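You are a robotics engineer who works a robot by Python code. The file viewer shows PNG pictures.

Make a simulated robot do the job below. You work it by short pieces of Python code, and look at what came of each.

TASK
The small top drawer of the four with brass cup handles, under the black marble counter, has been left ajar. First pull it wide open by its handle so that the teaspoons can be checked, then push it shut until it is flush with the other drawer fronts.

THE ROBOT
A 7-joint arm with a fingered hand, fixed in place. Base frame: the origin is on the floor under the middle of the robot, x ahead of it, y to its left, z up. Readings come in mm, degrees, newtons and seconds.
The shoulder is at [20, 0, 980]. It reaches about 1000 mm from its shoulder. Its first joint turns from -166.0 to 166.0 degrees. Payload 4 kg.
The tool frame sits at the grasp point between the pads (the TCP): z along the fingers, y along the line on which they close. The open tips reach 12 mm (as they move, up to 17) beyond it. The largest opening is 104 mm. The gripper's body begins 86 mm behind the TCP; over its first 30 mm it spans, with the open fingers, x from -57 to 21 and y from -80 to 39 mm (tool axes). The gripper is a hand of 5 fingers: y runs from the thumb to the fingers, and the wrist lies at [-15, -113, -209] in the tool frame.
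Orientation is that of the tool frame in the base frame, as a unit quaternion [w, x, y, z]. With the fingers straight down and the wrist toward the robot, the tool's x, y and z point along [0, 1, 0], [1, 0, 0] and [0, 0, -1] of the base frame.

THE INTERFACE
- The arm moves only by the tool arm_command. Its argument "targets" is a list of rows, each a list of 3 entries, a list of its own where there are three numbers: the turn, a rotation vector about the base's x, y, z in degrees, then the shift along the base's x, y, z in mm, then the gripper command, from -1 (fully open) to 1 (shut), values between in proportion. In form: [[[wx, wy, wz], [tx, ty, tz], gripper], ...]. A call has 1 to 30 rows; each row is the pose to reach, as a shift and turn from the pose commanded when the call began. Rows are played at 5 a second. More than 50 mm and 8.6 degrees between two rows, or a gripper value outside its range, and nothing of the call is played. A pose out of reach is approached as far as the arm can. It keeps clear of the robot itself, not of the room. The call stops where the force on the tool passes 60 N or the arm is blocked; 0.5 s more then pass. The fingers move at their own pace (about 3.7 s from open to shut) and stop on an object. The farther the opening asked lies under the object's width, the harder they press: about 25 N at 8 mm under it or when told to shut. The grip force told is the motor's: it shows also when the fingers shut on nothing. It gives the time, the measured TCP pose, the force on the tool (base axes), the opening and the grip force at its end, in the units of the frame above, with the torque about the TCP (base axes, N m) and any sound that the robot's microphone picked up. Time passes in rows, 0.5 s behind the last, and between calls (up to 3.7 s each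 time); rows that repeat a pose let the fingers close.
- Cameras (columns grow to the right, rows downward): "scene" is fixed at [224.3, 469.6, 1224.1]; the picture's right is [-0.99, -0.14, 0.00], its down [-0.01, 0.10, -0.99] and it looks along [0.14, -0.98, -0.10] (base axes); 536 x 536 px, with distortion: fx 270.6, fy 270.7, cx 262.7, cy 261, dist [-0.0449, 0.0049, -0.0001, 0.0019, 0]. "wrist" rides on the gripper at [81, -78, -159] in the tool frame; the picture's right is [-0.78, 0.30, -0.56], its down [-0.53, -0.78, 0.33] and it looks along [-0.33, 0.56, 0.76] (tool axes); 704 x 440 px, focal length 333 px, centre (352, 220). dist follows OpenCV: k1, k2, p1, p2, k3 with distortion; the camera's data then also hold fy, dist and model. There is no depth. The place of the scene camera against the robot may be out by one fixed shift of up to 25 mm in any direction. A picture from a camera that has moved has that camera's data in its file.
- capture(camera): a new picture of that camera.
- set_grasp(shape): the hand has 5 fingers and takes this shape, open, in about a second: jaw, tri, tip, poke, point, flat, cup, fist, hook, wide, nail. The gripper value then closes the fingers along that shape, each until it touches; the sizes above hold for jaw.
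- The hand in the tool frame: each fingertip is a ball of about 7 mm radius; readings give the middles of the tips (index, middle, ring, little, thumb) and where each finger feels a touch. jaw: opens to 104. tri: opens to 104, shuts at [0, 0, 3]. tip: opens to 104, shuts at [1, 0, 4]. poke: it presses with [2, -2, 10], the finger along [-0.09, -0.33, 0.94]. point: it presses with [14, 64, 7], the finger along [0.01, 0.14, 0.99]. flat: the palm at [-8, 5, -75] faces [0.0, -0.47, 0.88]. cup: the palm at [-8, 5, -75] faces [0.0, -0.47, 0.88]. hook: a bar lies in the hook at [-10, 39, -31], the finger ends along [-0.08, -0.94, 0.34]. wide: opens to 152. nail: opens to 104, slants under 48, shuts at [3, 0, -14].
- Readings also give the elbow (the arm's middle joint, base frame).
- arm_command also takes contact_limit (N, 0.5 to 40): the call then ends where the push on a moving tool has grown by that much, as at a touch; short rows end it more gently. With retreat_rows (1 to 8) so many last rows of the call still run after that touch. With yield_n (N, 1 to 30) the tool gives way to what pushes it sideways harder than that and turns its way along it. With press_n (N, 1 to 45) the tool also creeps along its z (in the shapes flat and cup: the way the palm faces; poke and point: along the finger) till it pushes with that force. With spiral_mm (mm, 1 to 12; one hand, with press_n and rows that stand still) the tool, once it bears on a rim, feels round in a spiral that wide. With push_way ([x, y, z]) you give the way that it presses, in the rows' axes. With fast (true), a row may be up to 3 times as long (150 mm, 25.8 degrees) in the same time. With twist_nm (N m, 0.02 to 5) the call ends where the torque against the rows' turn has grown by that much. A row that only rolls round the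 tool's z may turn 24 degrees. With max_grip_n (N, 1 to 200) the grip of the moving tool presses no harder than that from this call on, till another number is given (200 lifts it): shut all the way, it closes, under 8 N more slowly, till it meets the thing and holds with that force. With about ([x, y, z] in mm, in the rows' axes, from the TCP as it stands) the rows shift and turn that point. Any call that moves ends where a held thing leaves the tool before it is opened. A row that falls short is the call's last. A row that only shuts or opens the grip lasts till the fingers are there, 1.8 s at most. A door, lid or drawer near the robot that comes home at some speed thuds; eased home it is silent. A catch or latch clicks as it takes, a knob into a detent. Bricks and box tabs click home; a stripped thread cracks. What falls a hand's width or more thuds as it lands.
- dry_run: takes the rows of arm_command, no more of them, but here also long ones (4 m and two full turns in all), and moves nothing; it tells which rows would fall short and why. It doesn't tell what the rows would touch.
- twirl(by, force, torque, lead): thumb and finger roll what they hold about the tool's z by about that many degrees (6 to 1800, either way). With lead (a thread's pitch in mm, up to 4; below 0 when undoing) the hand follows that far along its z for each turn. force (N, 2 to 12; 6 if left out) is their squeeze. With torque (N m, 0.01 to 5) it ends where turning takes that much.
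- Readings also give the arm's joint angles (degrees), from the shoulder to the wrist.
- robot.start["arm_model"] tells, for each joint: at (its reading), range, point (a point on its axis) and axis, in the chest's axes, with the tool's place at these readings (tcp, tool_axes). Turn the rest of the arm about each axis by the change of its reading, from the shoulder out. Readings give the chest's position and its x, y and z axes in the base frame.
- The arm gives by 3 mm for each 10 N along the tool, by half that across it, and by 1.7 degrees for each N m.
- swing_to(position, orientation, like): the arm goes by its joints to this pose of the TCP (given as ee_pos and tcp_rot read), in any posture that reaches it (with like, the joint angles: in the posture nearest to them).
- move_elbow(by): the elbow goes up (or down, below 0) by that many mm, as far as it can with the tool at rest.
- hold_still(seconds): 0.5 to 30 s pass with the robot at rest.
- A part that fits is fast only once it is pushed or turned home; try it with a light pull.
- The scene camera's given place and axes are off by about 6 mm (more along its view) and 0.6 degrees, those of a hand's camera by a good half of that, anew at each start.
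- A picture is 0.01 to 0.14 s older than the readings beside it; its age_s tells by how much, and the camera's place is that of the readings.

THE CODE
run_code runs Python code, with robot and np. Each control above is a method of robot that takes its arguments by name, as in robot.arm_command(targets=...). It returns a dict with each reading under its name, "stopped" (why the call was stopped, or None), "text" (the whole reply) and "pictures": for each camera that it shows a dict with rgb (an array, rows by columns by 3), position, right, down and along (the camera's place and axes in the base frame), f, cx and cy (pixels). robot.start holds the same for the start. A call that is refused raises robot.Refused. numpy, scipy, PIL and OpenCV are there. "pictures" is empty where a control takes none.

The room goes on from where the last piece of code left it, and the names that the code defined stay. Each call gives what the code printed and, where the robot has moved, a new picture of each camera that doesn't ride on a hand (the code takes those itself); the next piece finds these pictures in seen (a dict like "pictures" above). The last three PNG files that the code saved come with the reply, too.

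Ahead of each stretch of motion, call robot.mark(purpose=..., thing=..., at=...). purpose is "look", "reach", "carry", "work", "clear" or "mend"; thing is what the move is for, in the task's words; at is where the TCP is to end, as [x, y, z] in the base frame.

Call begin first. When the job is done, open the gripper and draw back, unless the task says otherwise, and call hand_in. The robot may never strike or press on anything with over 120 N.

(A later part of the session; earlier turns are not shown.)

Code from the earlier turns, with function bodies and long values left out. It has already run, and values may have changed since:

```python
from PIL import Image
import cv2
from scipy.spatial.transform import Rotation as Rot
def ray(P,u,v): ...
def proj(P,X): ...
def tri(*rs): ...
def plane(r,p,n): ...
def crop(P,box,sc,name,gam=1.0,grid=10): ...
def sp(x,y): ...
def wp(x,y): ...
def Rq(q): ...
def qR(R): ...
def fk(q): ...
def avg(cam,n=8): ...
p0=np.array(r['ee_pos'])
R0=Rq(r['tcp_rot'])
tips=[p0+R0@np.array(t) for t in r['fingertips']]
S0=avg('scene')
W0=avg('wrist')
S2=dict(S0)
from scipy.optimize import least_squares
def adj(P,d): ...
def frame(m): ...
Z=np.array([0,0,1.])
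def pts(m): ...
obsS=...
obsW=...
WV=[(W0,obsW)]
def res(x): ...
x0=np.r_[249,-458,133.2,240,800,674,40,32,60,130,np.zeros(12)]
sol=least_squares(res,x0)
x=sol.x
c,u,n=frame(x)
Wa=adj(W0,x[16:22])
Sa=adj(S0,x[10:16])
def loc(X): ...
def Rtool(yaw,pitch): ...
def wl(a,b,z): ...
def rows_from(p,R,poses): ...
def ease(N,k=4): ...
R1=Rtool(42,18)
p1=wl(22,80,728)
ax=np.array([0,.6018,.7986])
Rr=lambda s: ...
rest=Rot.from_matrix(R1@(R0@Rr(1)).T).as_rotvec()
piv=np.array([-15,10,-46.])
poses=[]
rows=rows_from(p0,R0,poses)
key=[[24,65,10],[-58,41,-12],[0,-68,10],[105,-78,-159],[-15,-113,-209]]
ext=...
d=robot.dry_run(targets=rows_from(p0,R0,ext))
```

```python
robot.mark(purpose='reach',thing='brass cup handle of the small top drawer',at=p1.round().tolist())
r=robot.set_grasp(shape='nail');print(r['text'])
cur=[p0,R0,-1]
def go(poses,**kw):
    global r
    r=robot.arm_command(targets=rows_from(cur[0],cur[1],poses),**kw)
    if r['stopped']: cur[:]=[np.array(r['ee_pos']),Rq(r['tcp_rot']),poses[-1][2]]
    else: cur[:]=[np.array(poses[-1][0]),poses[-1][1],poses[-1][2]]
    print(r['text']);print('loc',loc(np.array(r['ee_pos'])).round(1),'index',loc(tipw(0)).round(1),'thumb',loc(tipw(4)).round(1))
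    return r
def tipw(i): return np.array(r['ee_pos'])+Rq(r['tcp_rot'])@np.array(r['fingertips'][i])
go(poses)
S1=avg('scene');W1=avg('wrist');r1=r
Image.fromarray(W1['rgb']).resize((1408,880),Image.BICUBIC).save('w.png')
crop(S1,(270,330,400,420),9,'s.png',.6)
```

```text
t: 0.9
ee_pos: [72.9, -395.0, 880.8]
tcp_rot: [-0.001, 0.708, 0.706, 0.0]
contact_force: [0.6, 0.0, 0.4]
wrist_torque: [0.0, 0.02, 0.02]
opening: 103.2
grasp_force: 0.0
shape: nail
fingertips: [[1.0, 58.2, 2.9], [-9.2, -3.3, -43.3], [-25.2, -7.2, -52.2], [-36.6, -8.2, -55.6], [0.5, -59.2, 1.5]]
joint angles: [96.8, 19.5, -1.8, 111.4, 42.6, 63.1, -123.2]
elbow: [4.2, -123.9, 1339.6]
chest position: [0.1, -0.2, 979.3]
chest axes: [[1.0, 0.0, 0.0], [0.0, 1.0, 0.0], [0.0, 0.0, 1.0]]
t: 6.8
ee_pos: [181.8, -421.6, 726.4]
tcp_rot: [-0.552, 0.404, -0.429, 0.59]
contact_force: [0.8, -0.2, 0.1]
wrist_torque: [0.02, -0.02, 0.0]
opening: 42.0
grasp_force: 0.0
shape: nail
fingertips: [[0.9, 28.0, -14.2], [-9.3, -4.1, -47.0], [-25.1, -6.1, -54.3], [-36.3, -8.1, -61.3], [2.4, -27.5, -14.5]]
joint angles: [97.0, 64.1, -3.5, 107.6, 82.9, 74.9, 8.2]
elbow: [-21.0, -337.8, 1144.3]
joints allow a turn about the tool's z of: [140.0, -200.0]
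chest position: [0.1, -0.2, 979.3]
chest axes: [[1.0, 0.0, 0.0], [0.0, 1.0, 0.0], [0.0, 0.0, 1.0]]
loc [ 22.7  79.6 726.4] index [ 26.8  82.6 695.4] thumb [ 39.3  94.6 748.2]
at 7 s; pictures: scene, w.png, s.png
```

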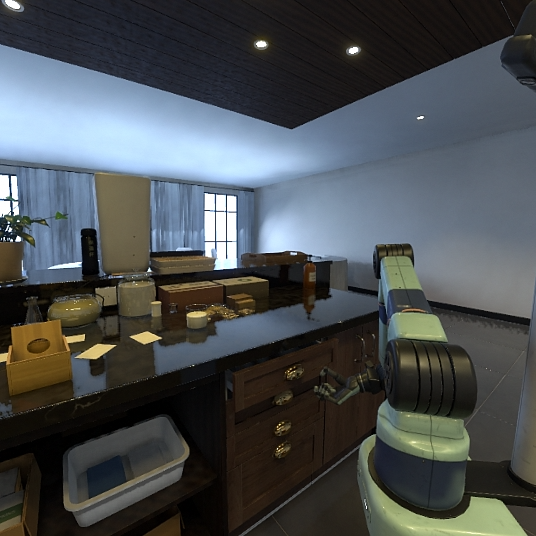

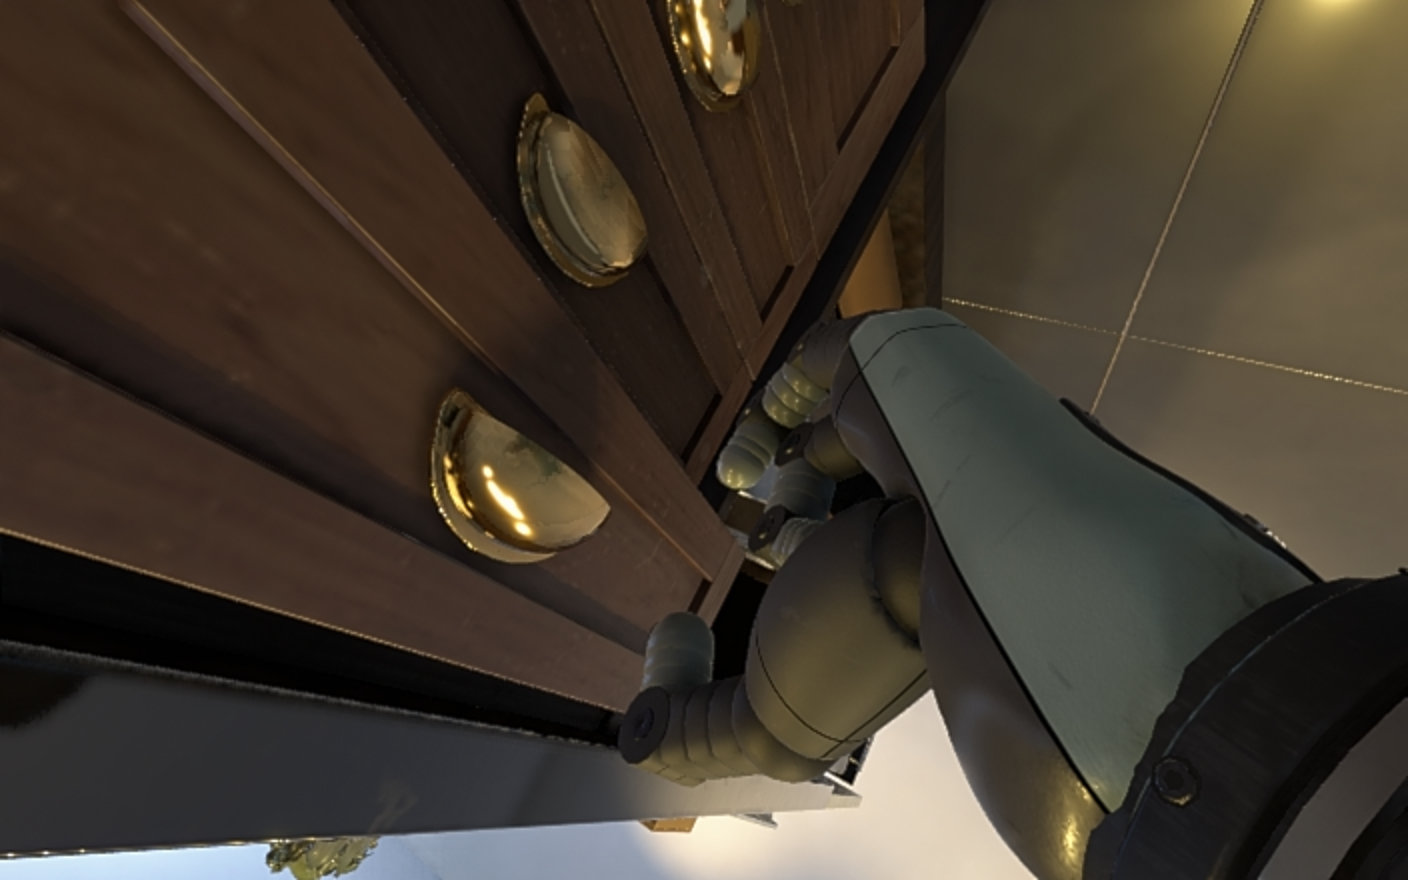

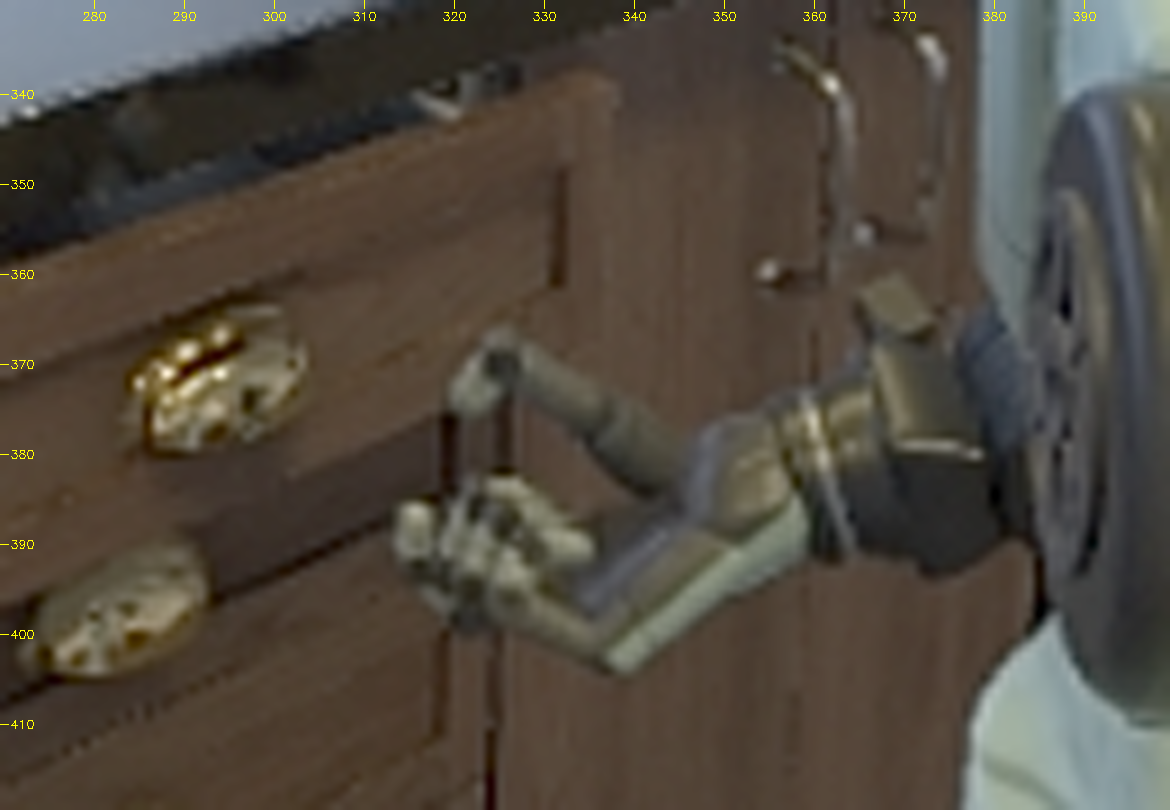

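```python
crop(W1,(200,140,440,330),6,'w.png',.55)
crop(W1,(0,0,240,200),5,'w2.png',.55)
crop(W1,(240,0,480,200),6,'w3.png',.55)
W1a=adj(W1,x[16:22])
for k,v in pts(x).items(): print(k,proj(W1a,v).round(1))
print(loc(W1['position']))
for i in range(5): print(proj(W1a,tipw(i)).round(1),proj(Sa,tipw(i)).round(1),loc(tipw(i)).round(1))
```

```text
TL [332.5 365. ]
BL [374.3 279.7]
TR [-2521.4  -366.5]
BR [-289.2 -600.5]
iTL [336.2 337.8]
iBL [357.9 294.4]
iTR [-490.4  -55.8]
iBR [-162.1 -217.1]
sTL [323.8 362.8]
sTR [-771.1   82.1]
iBL2 [362.6 202.4]
iBR2 [  95.8 -314.3]
BL2 [376.7 195.8]
iTL3 [381.6 167.4]
iBL3 [397.7 137.8]
iTR3 [ 191.8 -365.2]
iBR3 [ 260.5 -401.6]
TL2 [340.5 263.9]
[199.39097476 157.52815641 753.9       ]
[373.1 231.3] [315.6 388.2] [ 26.8  82.6 695.4]
[413.6 275.5] [328.2 385.5] [ 46.5 120.  715.9]
[447.7 292.3] [330.7 388.5] [ 39.8 136.2 715.5]
[475.4 304.9] [333.1 390.7] [ 36.3 149.1 715.3]
[341.8 318.5] [321.3 374.1] [ 39.3  94.6 748.2]
at 7 s; pictures: w.png, w2.png, w3.png
```

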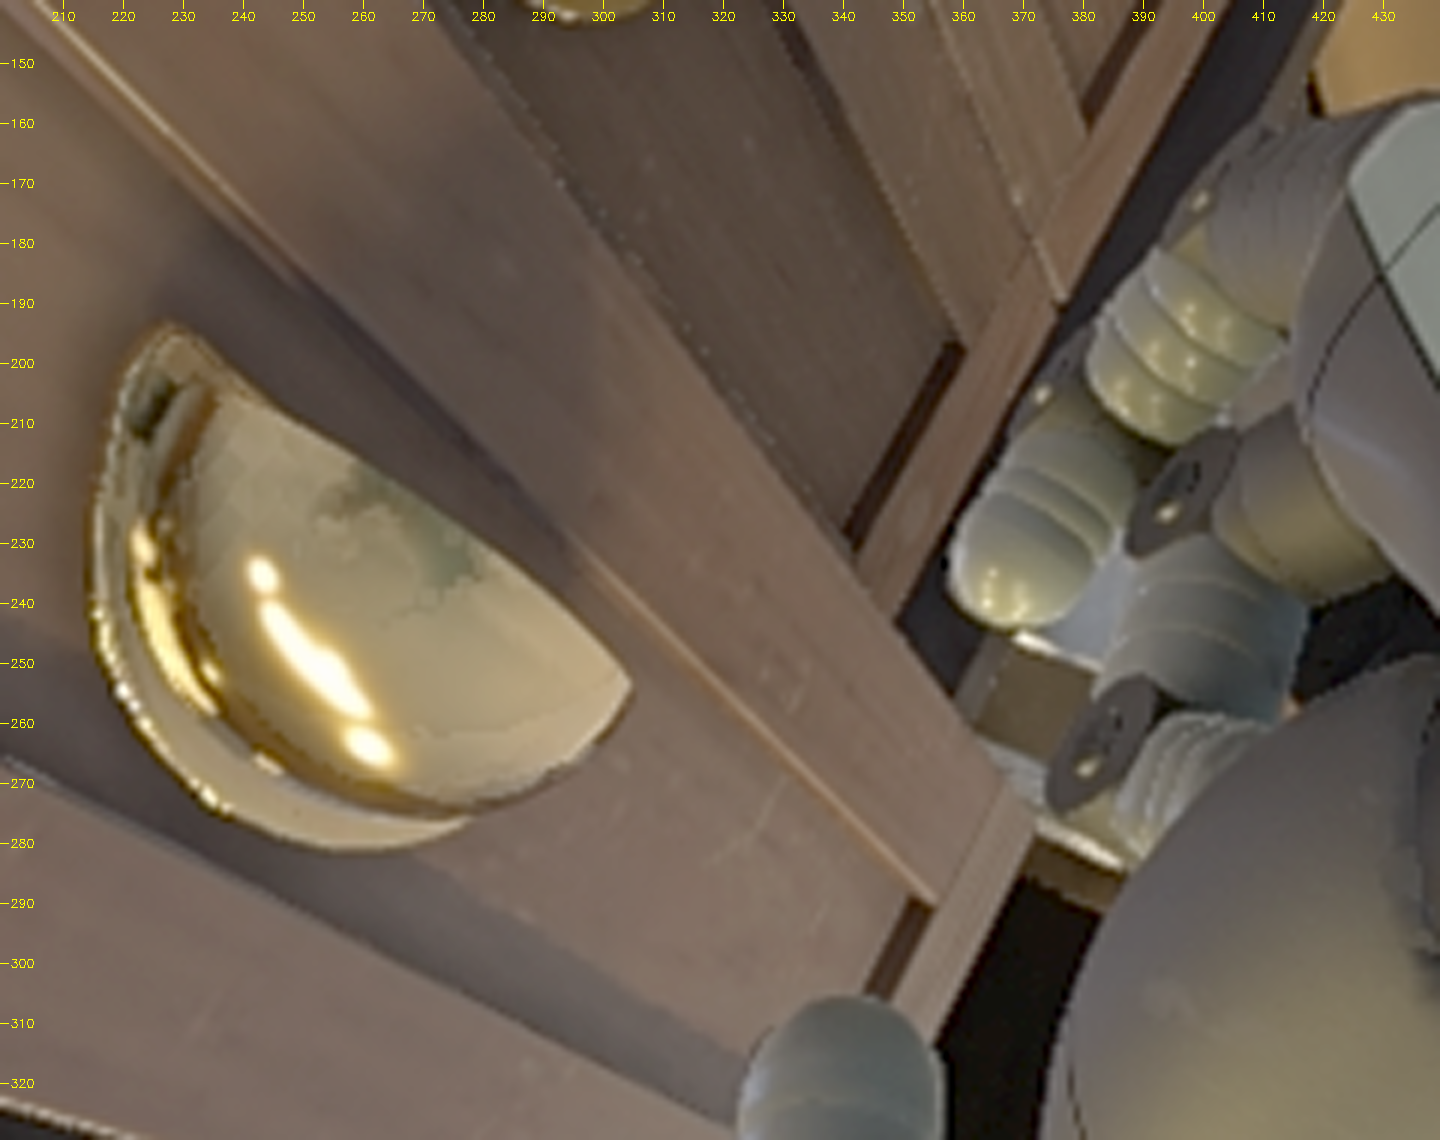

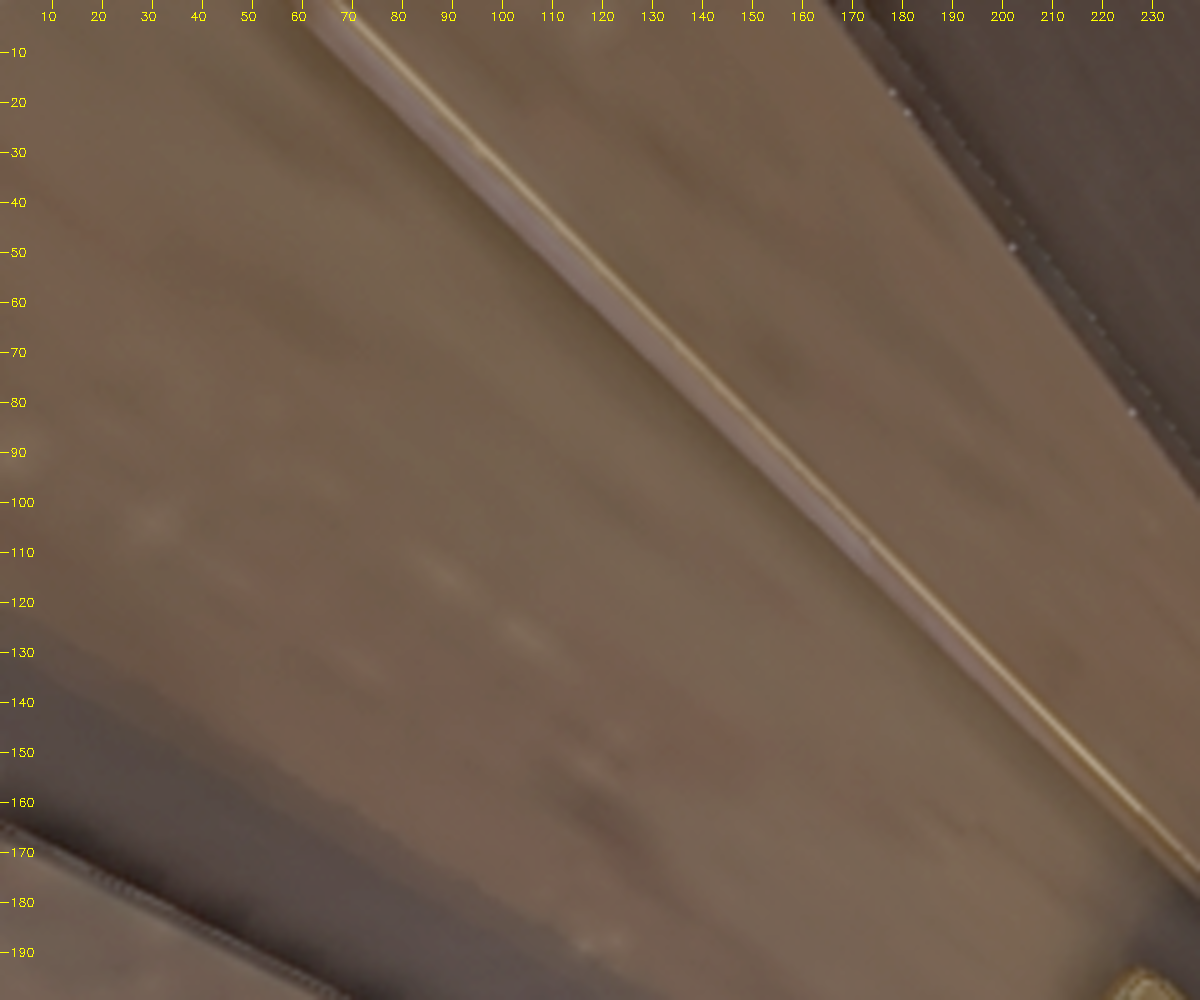

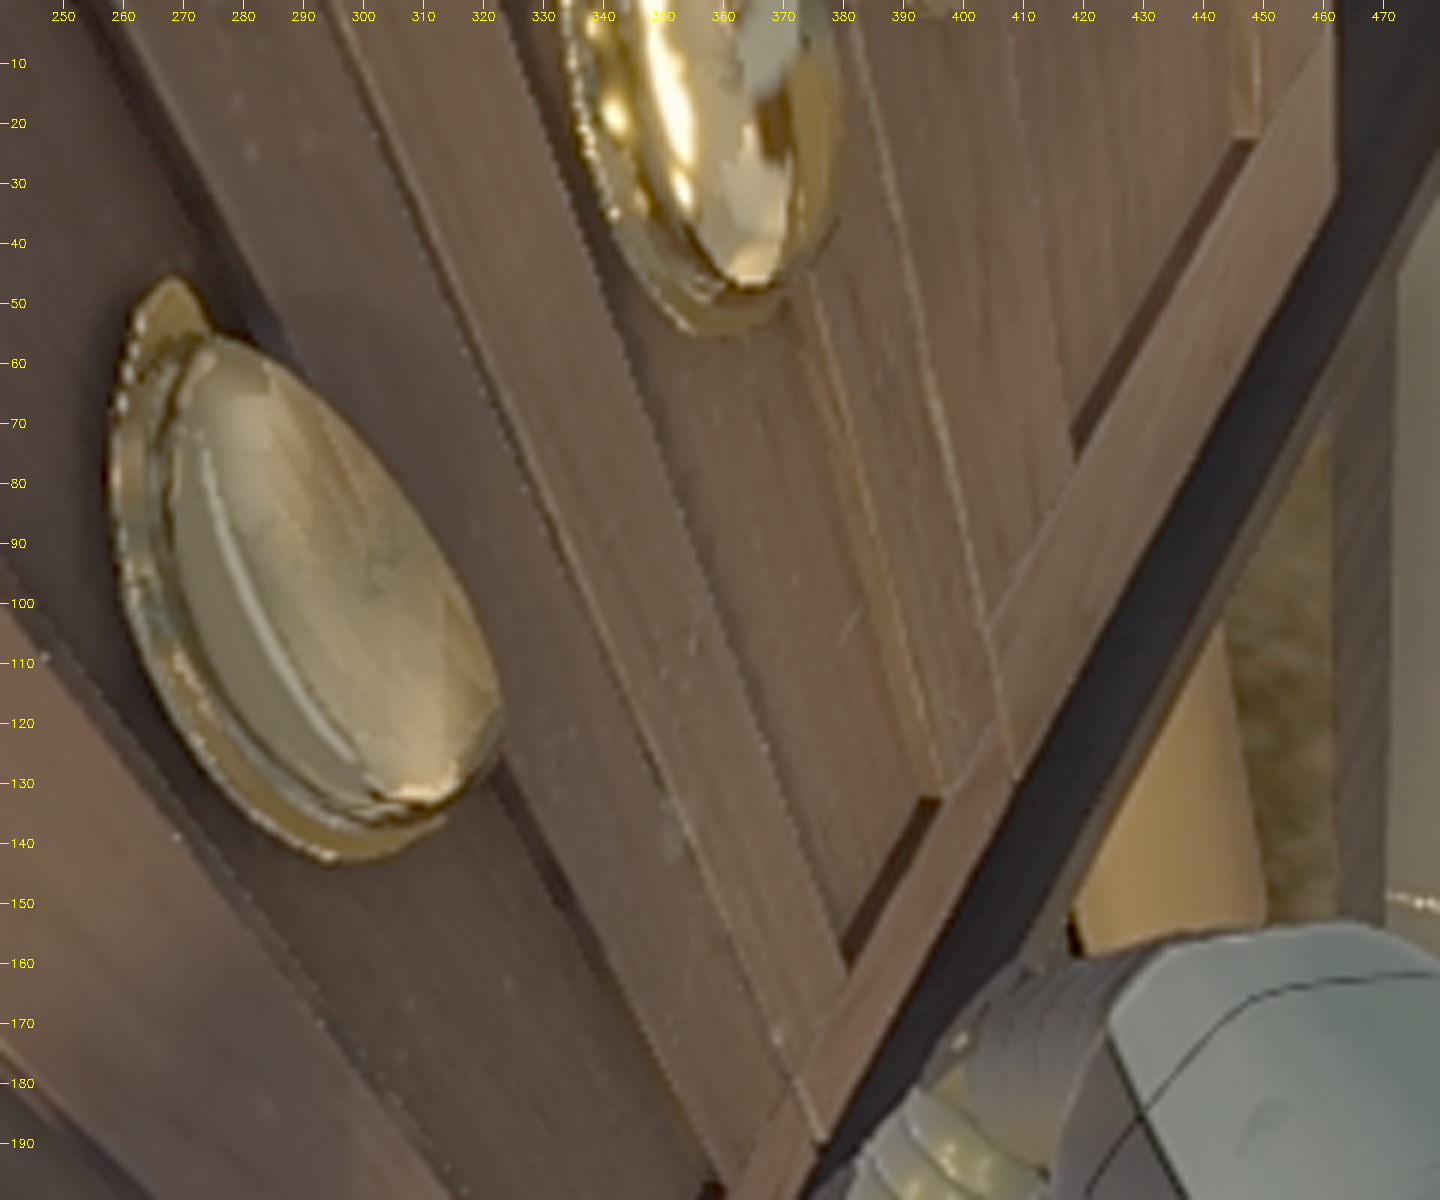

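```python
obsW1=dict(BL=(372.2,277.3),iBL=(356,290.3),iBL2=(361,197.3),BL2=(376.3,191.3),iTL3=(381.2,162.3),iBL3=(397,132.3))
obsS['TR']=(338,339.2)
tips1=[tipw(i) for i in range(5)]
def dcurve(P,X,pxs):
    A=np.array([P['right'],P['down'],P['along']]).T;C=(X-P['position'])@A
    xy=C[:,:2]/C[:,2:]
    if 'dist' in P:
        K=np.array([[P['f'],0,P['cx']],[0,P['fy'],P['cy']],[0,0,1]]);U=cv2.projectPoints(C,np.zeros(3),np.zeros(3),K,np.array(P['dist']))[0][:,0]
    else: U=xy*P['f']+[P['cx'],P['cy']]
    o=[]
    for p in pxs:
        a=U[:-1];b=U[1:]-a;t=np.clip(((p-a)*b).sum(1)/(b*b).sum(1),0,1);e=p-a-t[:,None]*b;d=np.linalg.norm(e,axis=1);i=d.argmin()
        o.append(d[i]*np.sign(b[i,0]*e[i,1]-b[i,1]*e[i,0]))
    return np.array(o)
th=np.linspace(0,np.pi,90)[:,None]
def res2(y):
    o=list(res(y[:22]));m=y[:10];c,u,n=frame(m);hw,zt,zb,st,ra,aj,pit=m[3:10];P=pts(m)
    Sa=adj(S0,y[10:16]);A=adj(W0,y[16:22]);B=adj(W1,y[16:22])
    for k,v in obsW1.items(): o+=list((proj(B,P[k])-v)/.7)
    L=lambda b,z:np.array([c+a*u+b*n+z*Z for a in (-260,170)])
    o+=list(dcurve(B,L(0,zb+ra),np.array([(71,2),(174,107),(207,140)]))/.7)
    o+=list(dcurve(B,L(0,zb),np.array([(178,18),(226,82),(293,170)]))/.7)
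    o+=list(dcurve(B,L(0,zt-ra),np.array([(2,167),(66,199),(202,267.5)]))/.7)
    o+=list(dcurve(B,L(0,zt),np.array([(0,264.5),(202,323.5)]))/.7)
    o+=list(dcurve(B,L(-aj,zb-pit),np.array([(295,3),(331,88)]))/.7)
    o+=list((proj(B,tips1[0])-(370.3,231.6))/1.5)+list((proj(B,tips1[4])-(339.7,321.5))/1.5)
    o+=list((proj(Sa,tips1[0])-(315.6,387.5))/.6)+list((proj(Sa,tips1[4])-(321.8,373.4))/.6)
    zr,nf,fa,fh,ca,cb,u0=y[22:29]
    fl=c+(u0+fa*np.cos(th))*u+nf*n+(zr+fh*np.sin(th))*Z
    rim=c+(u0+ca*np.cos(th))*u+(nf+cb*np.sin(th))*n+zr*Z
    sh=-aj*n-pit*Z
    o+=list(dcurve(B,fl,np.array([(219,205),(215.5,225),(216,243),(220,255),(234,273),(250,280),(265,280.8),(276,277.5)])))
    o+=list(dcurve(B,rim,np.array([(240,204.5),(250,210),(265,219),(280,229),(295,242),(305,253.5)])))
    o+=list(dcurve(B,fl+sh,np.array([(262,54),(258.5,78),(261,98),(270,120),(283,136),(296,143),(310,139.5)])))
    o+=list(dcurve(B,rim+sh,np.array([(279,55),(290,61),(303,74),(315,92),(322,108),(322.7,120)])))
    o+=list(dcurve(A,rim,np.array([(344,184),(342,194),(344,208),(349,221),(355,232),(362,239),(370,242.5)])))
    o+=list(dcurve(A,fl,np.array([(357,173.5),(384.5,226),(381,238)])))
    o+=list(proj(A,fl[0])-(374.5,247))+list(proj(A,fl[-1])-(347.5,174.5))+list(proj(B,fl[0])-(229,193))+list(proj(B,fl[0]+sh)-(269,45))
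    return np.array(o)
sol=least_squares(res2,np.r_[x,715,-3,52,40,44,26,0],loss='soft_l1');y=sol.x
print(y.round(2));print(np.sqrt(np.diag(np.linalg.inv(sol.jac.T@sol.jac))).round(1));print(res2(y).round(1))
c,u,n=frame(y);Sa=adj(S0,y[10:16]);W1a=adj(W1,y[16:22])
for t in tips1: print(loc(t).round(1))
# finger joints: side caps seen by the wrist camera, on planes x = const of the tool
Rm=Rq(r['tcp_rot']);pm=np.array(r['ee_pos'])
for nm,px,xx in [('iDIP',(373,205),9),('iPIP',(400,172.5),12),('mPIP',(396,222),-1),('mDIP',(383,263),0)]:
    X=plane(ray(W1a,*px),pm+Rm[:,0]*xx,Rm[:,0]);print(nm,(Rm.T@(X-pm)).round(1),(loc(X-8*Rm[:,0])-loc(tips1[0])).round(1),proj(Sa,X).round(1))
```

```text
[ 257.14 -466.32  134.78  246.67  790.42  666.57   32.14   31.55   59.12  127.92   -9.56    3.23    1.6    -0.02   -0.19   -0.35    1.27    0.67    4.47
    0.05    0.01   -0.17  714.36    2.3    52.02   38.63   44.34   26.43   -0.21]
[1.2 0.5 0.2 1.  0.9 0.9 0.5 0.3 0.8 0.9 4.4 3.4 3.9 0.2 0.2 0.2 0.7 0.8 2.  0.1 0.1 0.1 0.9 0.8 0.6 0.6 1.  0.9 0.8]
[ 0.2  1.3  0.2 -1.7 -0.8  0.  -0.5 -0.3 -0.1 -0.3 -0.2  0.7 -0.4  0.9  0.1  0.5  0.6 -1.4 -0.3 -0.2 -0.1 -0.5 -0.   2.7 -0.6 -0.7 -0.2 -0.4 -0.6 -0.6  0.5
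 -0.8 -0.1  0.7 -0.   0.1 -1.2 -0.4 -0.   0.5  3.2 -0.7  0.5  0.3 -0.9  1.  -1.6  1.3  1.3 -1.8  0.2  0.5 -1.6  1.1  1.   0.1  0.8 -0.1 -1.3 -0.5 -0.1 -0.4
 -1.  -0.8 -0.7  0.2  0.1 -0.  -0.5 -0.9  0.6  0.3  2.   0.2  0.  -0.7  0.3 -1.6 -0.1 -0.5  0.7  0.1 -1.   0.3 -0.4 -0.4  0.4  0.1  1.4 -0.   0.2 -0.8 -0.9
  0.3 -0.   0.2  0.   0.1 -0.3  0.6 -0.1  0.9 -0.9 -0.6 -1.3  1.1  0.2  0.1  0.4  1.1 -0.3  0.2  0.  -0.1 -0.6 -0.1  0.2  1.1  1.   0.5 -0.1  0.4  0.3  0.7
  0.5  0.6  0.1 -0.1  0.4  0.1 -0.1 -1.1 -1.1 -0.4 -0.1  1.2 -0.3  0.   0.1  0.3 -0.3 -0.1  0.1 -0.4  0.3 -1.3  0.3  0.9  0.5  0.4 -2.7  1.  -1.2 -0.3]
[ 26.   87.9 695.4]
[ 45.5 125.4 715.9]
[ 38.7 141.5 715.5]
[ 35.2 154.4 715.3]
[ 38.4  99.9 748.2]
iDIP [  9.   38.  -21.2] [  2.5   2.6 -11.6] [317.2 389.6]
iPIP [ 12.   47.5 -44.3] [ 17.4  14.9 -27.8] [322.7 394. ]
mPIP [ -1.   27.3 -33.7] [ 5.1 20.6 -5.3] [321.7 390. ]
mDIP [ -0.    0.7 -34.4] [11.6 26.6 19.8] [324.6 383.3]
at 7 s; pictures: none, as the robot has not moved
```

```python
crop(S1,(308,362,348,406),26,'s.png',.6,5)
crop(W1,(340,150,440,300),8,'w.png',.55)
R2=Rtool(42,24);it=np.array(r['fingertips'][0])
p2=wl(-3,13.5,703.5)-R2@it;print(p2,loc(p2))
ext=[(p2,R2,.2)]+[(p2+4*Z+n*s,R2,.2) for s in (60,120,180,220,260,300,310,320,330,340,350)]+[(p2+4*Z+n*s,R2,.2) for s in (200,50,-62)]
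print(robot.dry_run(targets=rows_from(cur[0],cur[1],ext))['text'])
```

```text
[ 251.38820364 -453.81427003  734.85493315] [ -4.72854553  12.9252846  734.85493315]
every row is in reach
fingertips at the last pose, as now bent (base frame): [[294.0, -498.0, 707.0], [252.0, -486.0, 723.0], [244.0, -470.0, 722.0], [238.0, -458.0, 720.0], [270.0, -498.0, 758.0]]
at 7 s; pictures: scene, s.png, w.png
```

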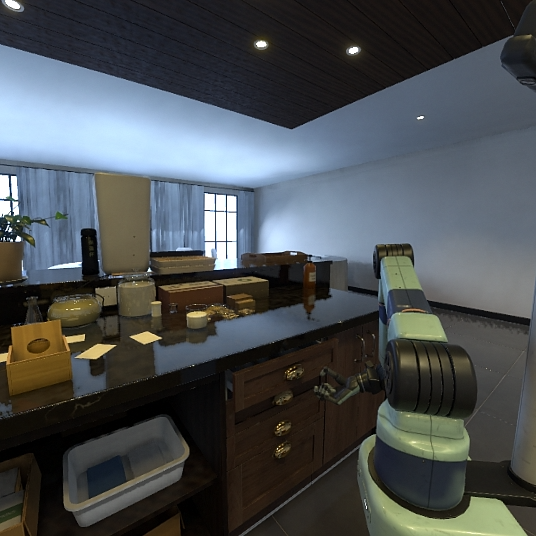

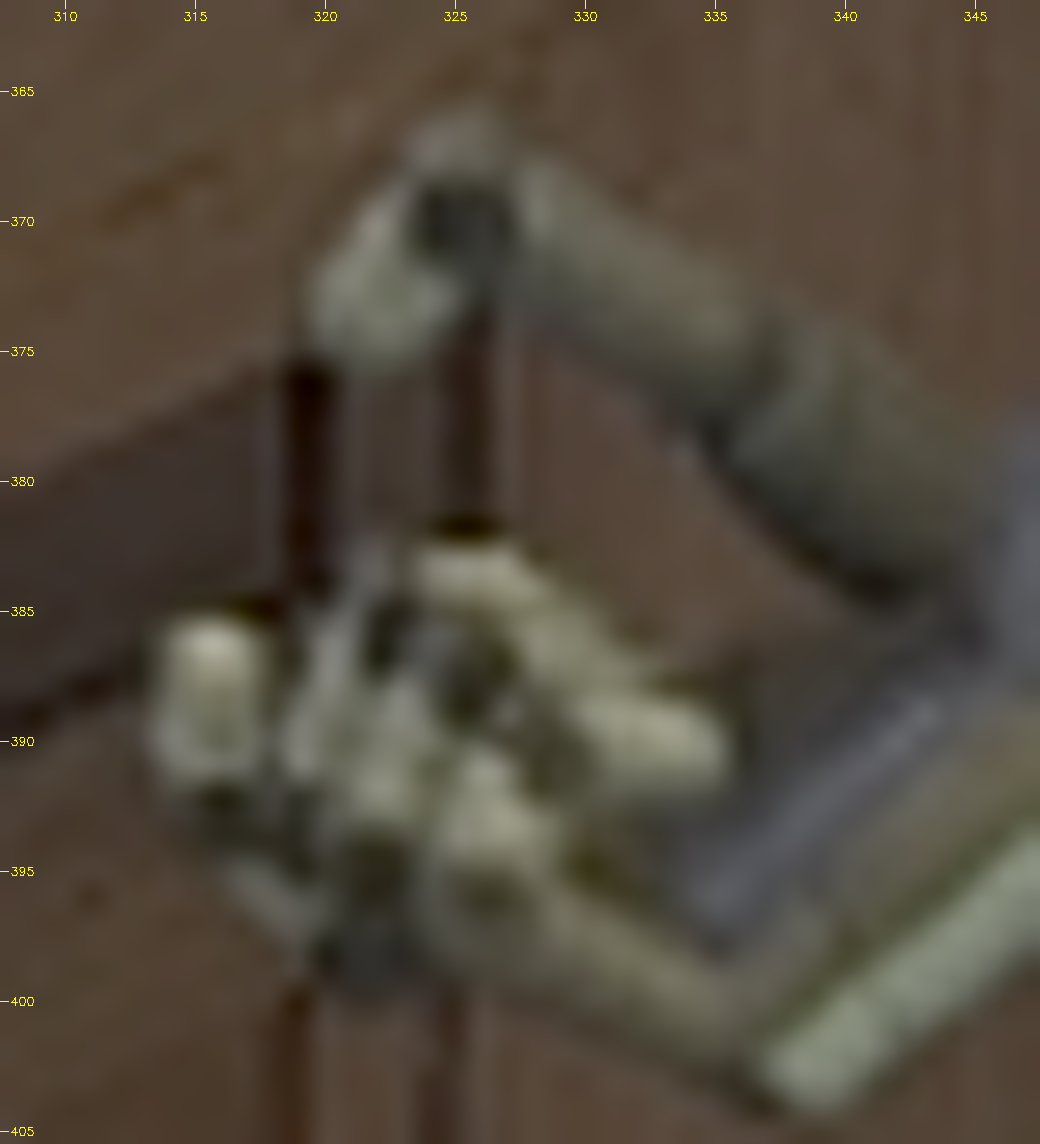

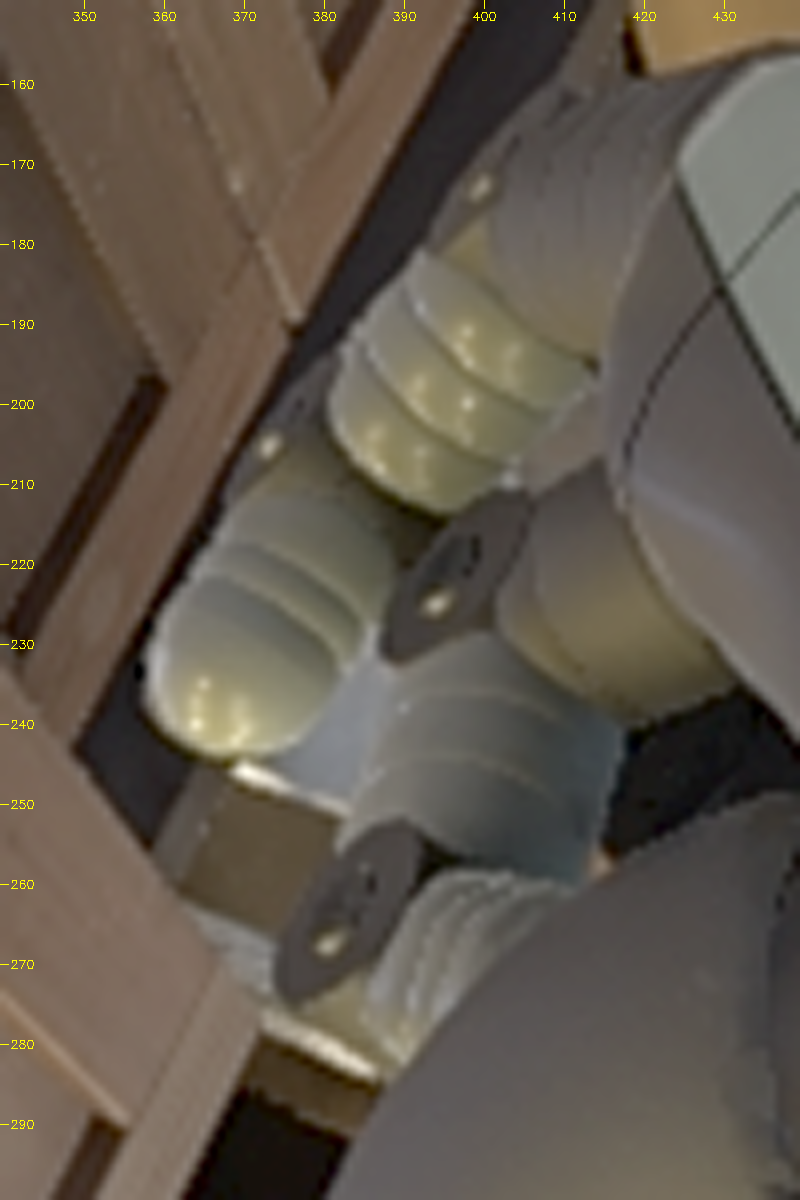

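```python
J={}
for nm,pw,ps in [('iDIP',(374,203.5),(316.2,392.3)),('iPIP',(400.5,171),(321.5,398)),('mPIP',(396.5,221.5),(319.5,393)),('mDIP',(383,263.5),(322.7,385.5))]:
    f=lambda t:np.r_[proj(W1a,pm+Rm@(t+[7.5,0,0]))-pw,3*(proj(Sa,pm+Rm@(t-[7.5,0,0]))-ps)]
    s_=least_squares(f,np.array([0,20,-20.]));J[nm]=s_.x;print(nm,s_.x.round(1),s_.fun.round(1))
for nm,ps,xx in [('rPIP',(322,394.5),-27),('rDIP',(325.3,387.5),-26),('mPIP',(319.5,393),-10),('mDIP',(322.7,385.5),-9.5)]:
    X=plane(ray(Sa,*ps),pm+Rm[:,0]*(xx-7.5),Rm[:,0]);t=Rm.T@(X-pm)+[7.5,0,0];print(nm,t.round(1))
    if nm[0]=='r':J[nm]=t
print(proj(Sa,tips1[0]),proj(Sa,tips1[4]),proj(W1a,tips1[0]),proj(W1a,tips1[4]))
B=np.array([u,n,Z]);J['thumb']=np.array(r['fingertips'][4])
for yw,pt,rl in [(42,18,0),(42,24,0),(42,32,0),(50,28,0),(42,24,-15),(42,24,-30),(50,20,-25)]:
    R=Rtool(yw,pt)@Rot.from_rotvec([0,0,rl],degrees=True).as_matrix()
    print(yw,pt,rl,{k:(B@R@(v-it)).round(0).tolist() for k,v in J.items()},'wrist',(B@R@[-15,-113,-209]).round(),'cam',(B@R@[81,-78,-159]).round())
```

```text
iDIP [  0.5  40.6 -19.3] [-0.5  0.2  0.5  0.9]
iPIP [  2.5  52.5 -41.3] [ 0.4 -0.2 -0.5 -0.8]
mPIP [-11.6  31.7 -28.4] [-0.9  0.4  0.8  1.5]
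mDIP [-10.3   3.1 -29.3] [-1.   0.5  0.9  2.1]
rPIP [-27.  23. -33.]
rDIP [-26.   -4.3 -34.5]
mPIP [-10.   31.3 -27.2]
mDIP [ -9.5   1.6 -27.8]
[316.23591178 387.6392425 ] [321.86587558 373.61630854] [371.62697229 230.19251808] [338.8056548  319.59763649]
42 18 0 {'iDIP': [0.0, 1.0, -14.0], 'iPIP': [13.0, 12.0, -32.0], 'mPIP': [-1.0, 18.0, -8.0], 'mDIP': [6.0, 24.0, 19.0], 'rPIP': [-8.0, 33.0, -1.0], 'rDIP': [-0.0, 40.0, 24.0], 'thumb': [13.0, 12.0, 53.0]} wrist [145. 184.  43.] cam [178.  76.  25.]
42 24 0 {'iDIP': [-1.0, -0.0, -14.0], 'iPIP': [11.0, 10.0, -33.0], 'mPIP': [-2.0, 17.0, -9.0], 'mDIP': [8.0, 25.0, 17.0], 'rPIP': [-8.0, 33.0, -3.0], 'rDIP': [1.0, 42.0, 21.0], 'thumb': [16.0, 16.0, 51.0]} wrist [147. 186.  18.] cam [179.  77.   7.]
42 32 0 {'iDIP': [-2.0, -2.0, -13.0], 'iPIP': [8.0, 6.0, -35.0], 'mPIP': [-3.0, 16.0, -11.0], 'mDIP': [9.0, 27.0, 13.0], 'rPIP': [-8.0, 32.0, -6.0], 'rDIP': [3.0, 44.0, 17.0], 'thumb': [21.0, 21.0, 47.0]} wrist [148. 186. -15.] cam [178.  77. -18.]
50 28 0 {'iDIP': [-1.0, -1.0, -14.0], 'iPIP': [11.0, 7.0, -34.0], 'mPIP': [0.0, 17.0, -10.0], 'mDIP': [12.0, 25.0, 15.0], 'rPIP': [-3.0, 34.0, -4.0], 'rDIP': [8.0, 42.0, 19.0], 'thumb': [21.0, 16.0, 49.0]} wrist [172. 164.   2.] cam [188.  52.  -6.]
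42 24 -15 {'iDIP': [2.0, -2.0, -13.0], 'iPIP': [16.0, 6.0, -32.0], 'mPIP': [-1.0, 15.0, -12.0], 'mDIP': [2.0, 28.0, 13.0], 'rPIP': [-10.0, 31.0, -10.0], 'rDIP': [-7.0, 44.0, 14.0], 'thumb': [5.0, 25.0, 49.0]} wrist [124. 203.  11.] cam [167.  98.  23.]
42 24 -30 {'iDIP': [5.0, -4.0, -12.0], 'iPIP': [21.0, 3.0, -30.0], 'mPIP': [-1.0, 13.0, -14.0], 'mDIP': [-3.0, 30.0, 8.0], 'rPIP': [-11.0, 28.0, -16.0], 'rDIP': [-13.0, 45.0, 5.0], 'thumb': [-6.0, 33.0, 44.0]} wrist [101. 216.  -2.] cam [150. 120.  34.]
50 20 -25 {'iDIP': [4.0, -3.0, -13.0], 'iPIP': [21.0, 3.0, -29.0], 'mPIP': [2.0, 14.0, -13.0], 'mDIP': [2.0, 29.0, 12.0], 'rPIP': [-6.0, 31.0, -13.0], 'rDIP': [-5.0, 45.0, 10.0], 'thumb': [-1.0, 28.0, 48.0]} wrist [136. 194.  19.] cam [168.  88.  44.]
at 7 s; pictures: none, as the robot has not moved
```

```python
R2=Rtool(42,36);it=np.array([1,24,4.])
p2=wl(3,14.5,702.5)-R2@it;print(p2,loc(p2))
ext=[(p2,R2,.35)]+[(p2+12*Z+n*s,R2,.35) for s in (60,120,180,220,260,300,310,320,330,340,350)]+[(p2+12*Z+n*s,R2,.35) for s in (200,50,-66)]+[(p2-4*Z-60*n,R2,.35)]
d=robot.dry_run(targets=rows_from(cur[0],cur[1],ext));print(d['text'])
def seg(pa,Ra,ga,pb,Rb,gb,ss,gs=None):
    rv=Rot.from_matrix(Rb@Ra.T).as_rotvec();gs=ss if gs is None else gs
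    return [(pa+(pb-pa)*s,Rot.from_rotvec(rv*s).as_matrix()@Ra,ga+(gb-ga)*t) for s,t in zip(ss,gs)]
if 'every row' in d['text']:
    robot.mark(purpose='reach',thing='brass cup handle of the small top drawer',at=p2.round().tolist())
    r=robot.set_grasp(shape='tip');cur[2]=-1
    ss=ease(16,3)
    go(seg(*cur,p2,R2,.35,ss,np.minimum(1,np.arange(1,17)/12)),contact_limit=3)
    S2=avg('scene');W2=avg('wrist');r2=r
    crop(W2,(230,100,480,360),4,'w.png',.6)
    crop(S2,(265,345,345,410),14,'s.png',.6)
```

```text
[ 227.5339735  -456.16976367  719.56526686] [ 13.86152976  28.05742743 719.56526686]
every row is in reach
fingertips at the last pose, as now bent (base frame): [[275.0, -500.0, 684.0], [231.0, -487.0, 690.0], [223.0, -471.0, 688.0], [218.0, -459.0, 685.0], [242.0, -499.0, 729.0]]
t: 11.4
ee_pos: [229.3, -455.7, 719.8]
tcp_rot: [-0.612, 0.313, -0.329, 0.648]
contact_force: [-1.0, -0.5, -0.6]
wrist_torque: [0.03, -0.01, -0.03]
opening: 32.3
grasp_force: 0.0
shape: tip
fingertips: [[-0.1, 24.4, 4.5], [-9.3, -4.1, -47.0], [-25.1, -6.1, -54.3], [-37.3, -8.4, -61.4], [-0.2, -25.6, 3.4]]
joint angles: [98.2, 77.5, 5.2, 93.9, 85.2, 84.6, 8.8]
elbow: [-33.1, -367.9, 1061.0]
joints allow a turn about the tool's z of: [100.0, -150.0]
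chest position: [0.1, -0.2, 979.3]
chest axes: [[1.0, 0.0, 0.0], [0.0, 1.0, 0.0], [0.0, 0.0, 1.0]]
loc [ 12.3  27.1 719.8] index [  0.2  13.8 702.7] thumb [ 20.3  36.5 742.5]
at 11 s; pictures: scene, w.png, s.png
```

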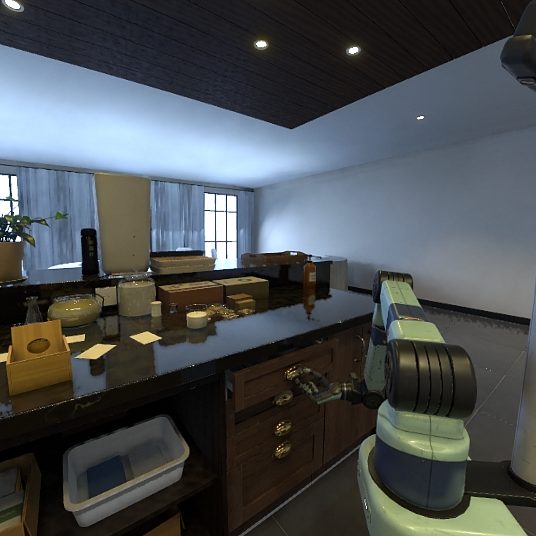

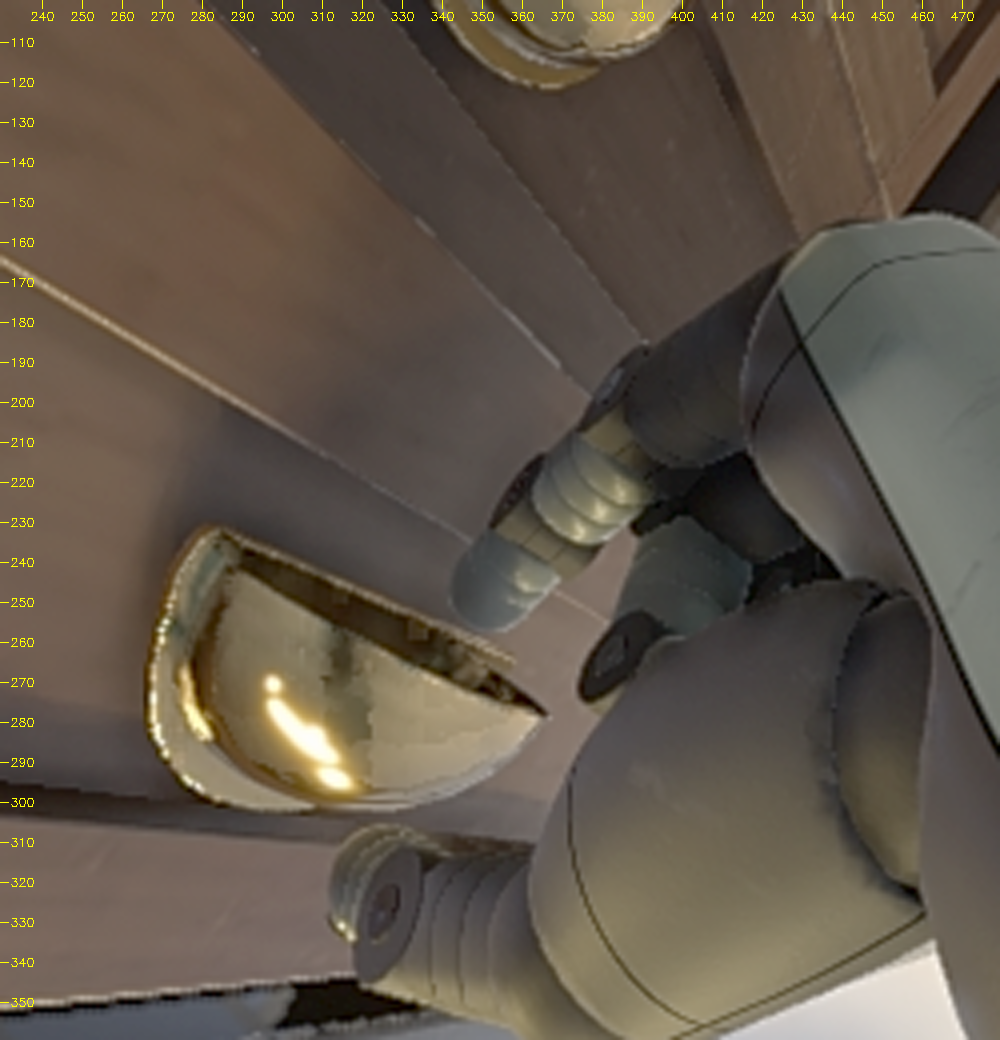

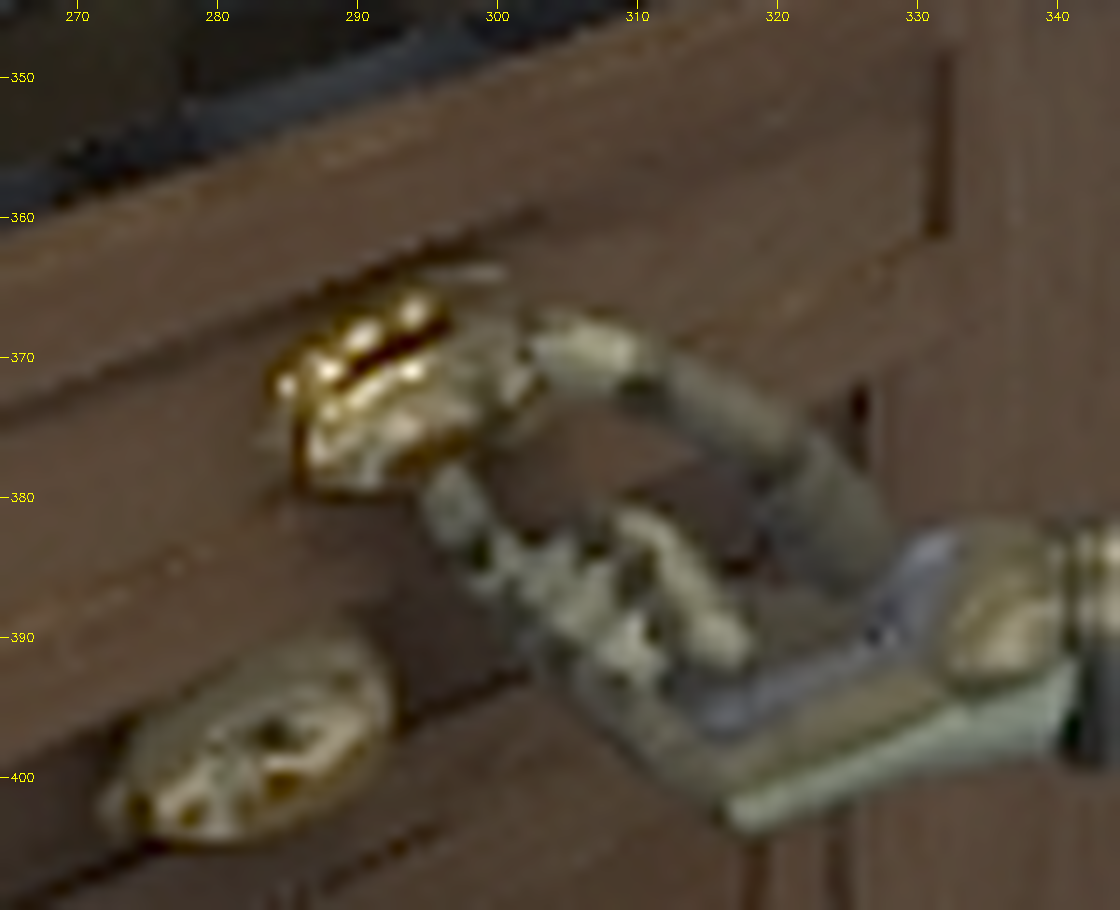

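```python
W2a=adj(W2,y[16:22]);print('check',proj(W2a,wl(52,2.3,714.4)).round(1),proj(W2a,tipw(0)).round(1))
p3=cur[0]-1*u-5.5*n+10*Z
robot.mark(purpose='reach',thing='brass cup handle of the small top drawer',at=p3.round().tolist())
ss=np.arange(1,8)/7
go(seg(*cur,p3,R2,1,ss),contact_limit=6,max_grip_n=16)
S3=avg('scene',4);W3=avg('wrist',4);r3=r
print(robot.capture(camera='wrist')['text'])
crop(W3,(230,100,480,360),4,'w.png',.6)
crop(S3,(265,345,345,410),14,'s.png',.6)
```

```text
check [284.8 233.1] [354.6 247.4]
t: 13.7
ee_pos: [230.4, -460.1, 729.4]
tcp_rot: [-0.612, 0.312, -0.324, 0.65]
contact_force: [-2.6, -1.2, 2.9]
wrist_torque: [-0.09, -0.26, 0.01]
opening: 14.6
grasp_force: 15.9
shape: tip
fingertips: [[3.7, 3.4, 0.6], [-9.5, -2.5, -56.3], [-24.2, -7.0, -64.3], [-36.6, -8.7, -69.4], [-3.7, -12.4, 1.1]]
touch: [[-0.2, 9.1, -10.5], -, -, -, [-0.6, -15.4, 8.8]]
joint angles: [98.1, 76.5, 5.6, 94.1, 85.5, 84.8, 9.3]
elbow: [-33.4, -363.1, 1068.7]
joints allow a turn about the tool's z of: [100.0, -150.0]
chest position: [0.0, -0.2, 979.3]
chest axes: [[1.0, 0.0, 0.0001], [0.0, 1.0, 0.0], [-0.0001, 0.0, 1.0]]
stopped in row 7: the force on the tool changed by as much as was asked; the commanded pose now lies on the row's line, as far along as the tool got
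loc [ 14.6  23.2 729.4] index [ 15.7  18.9 727.1] thumb [ 16.1  30.6 740. ]
taken
at 14 s; pictures: scene, w.png, s.png
```

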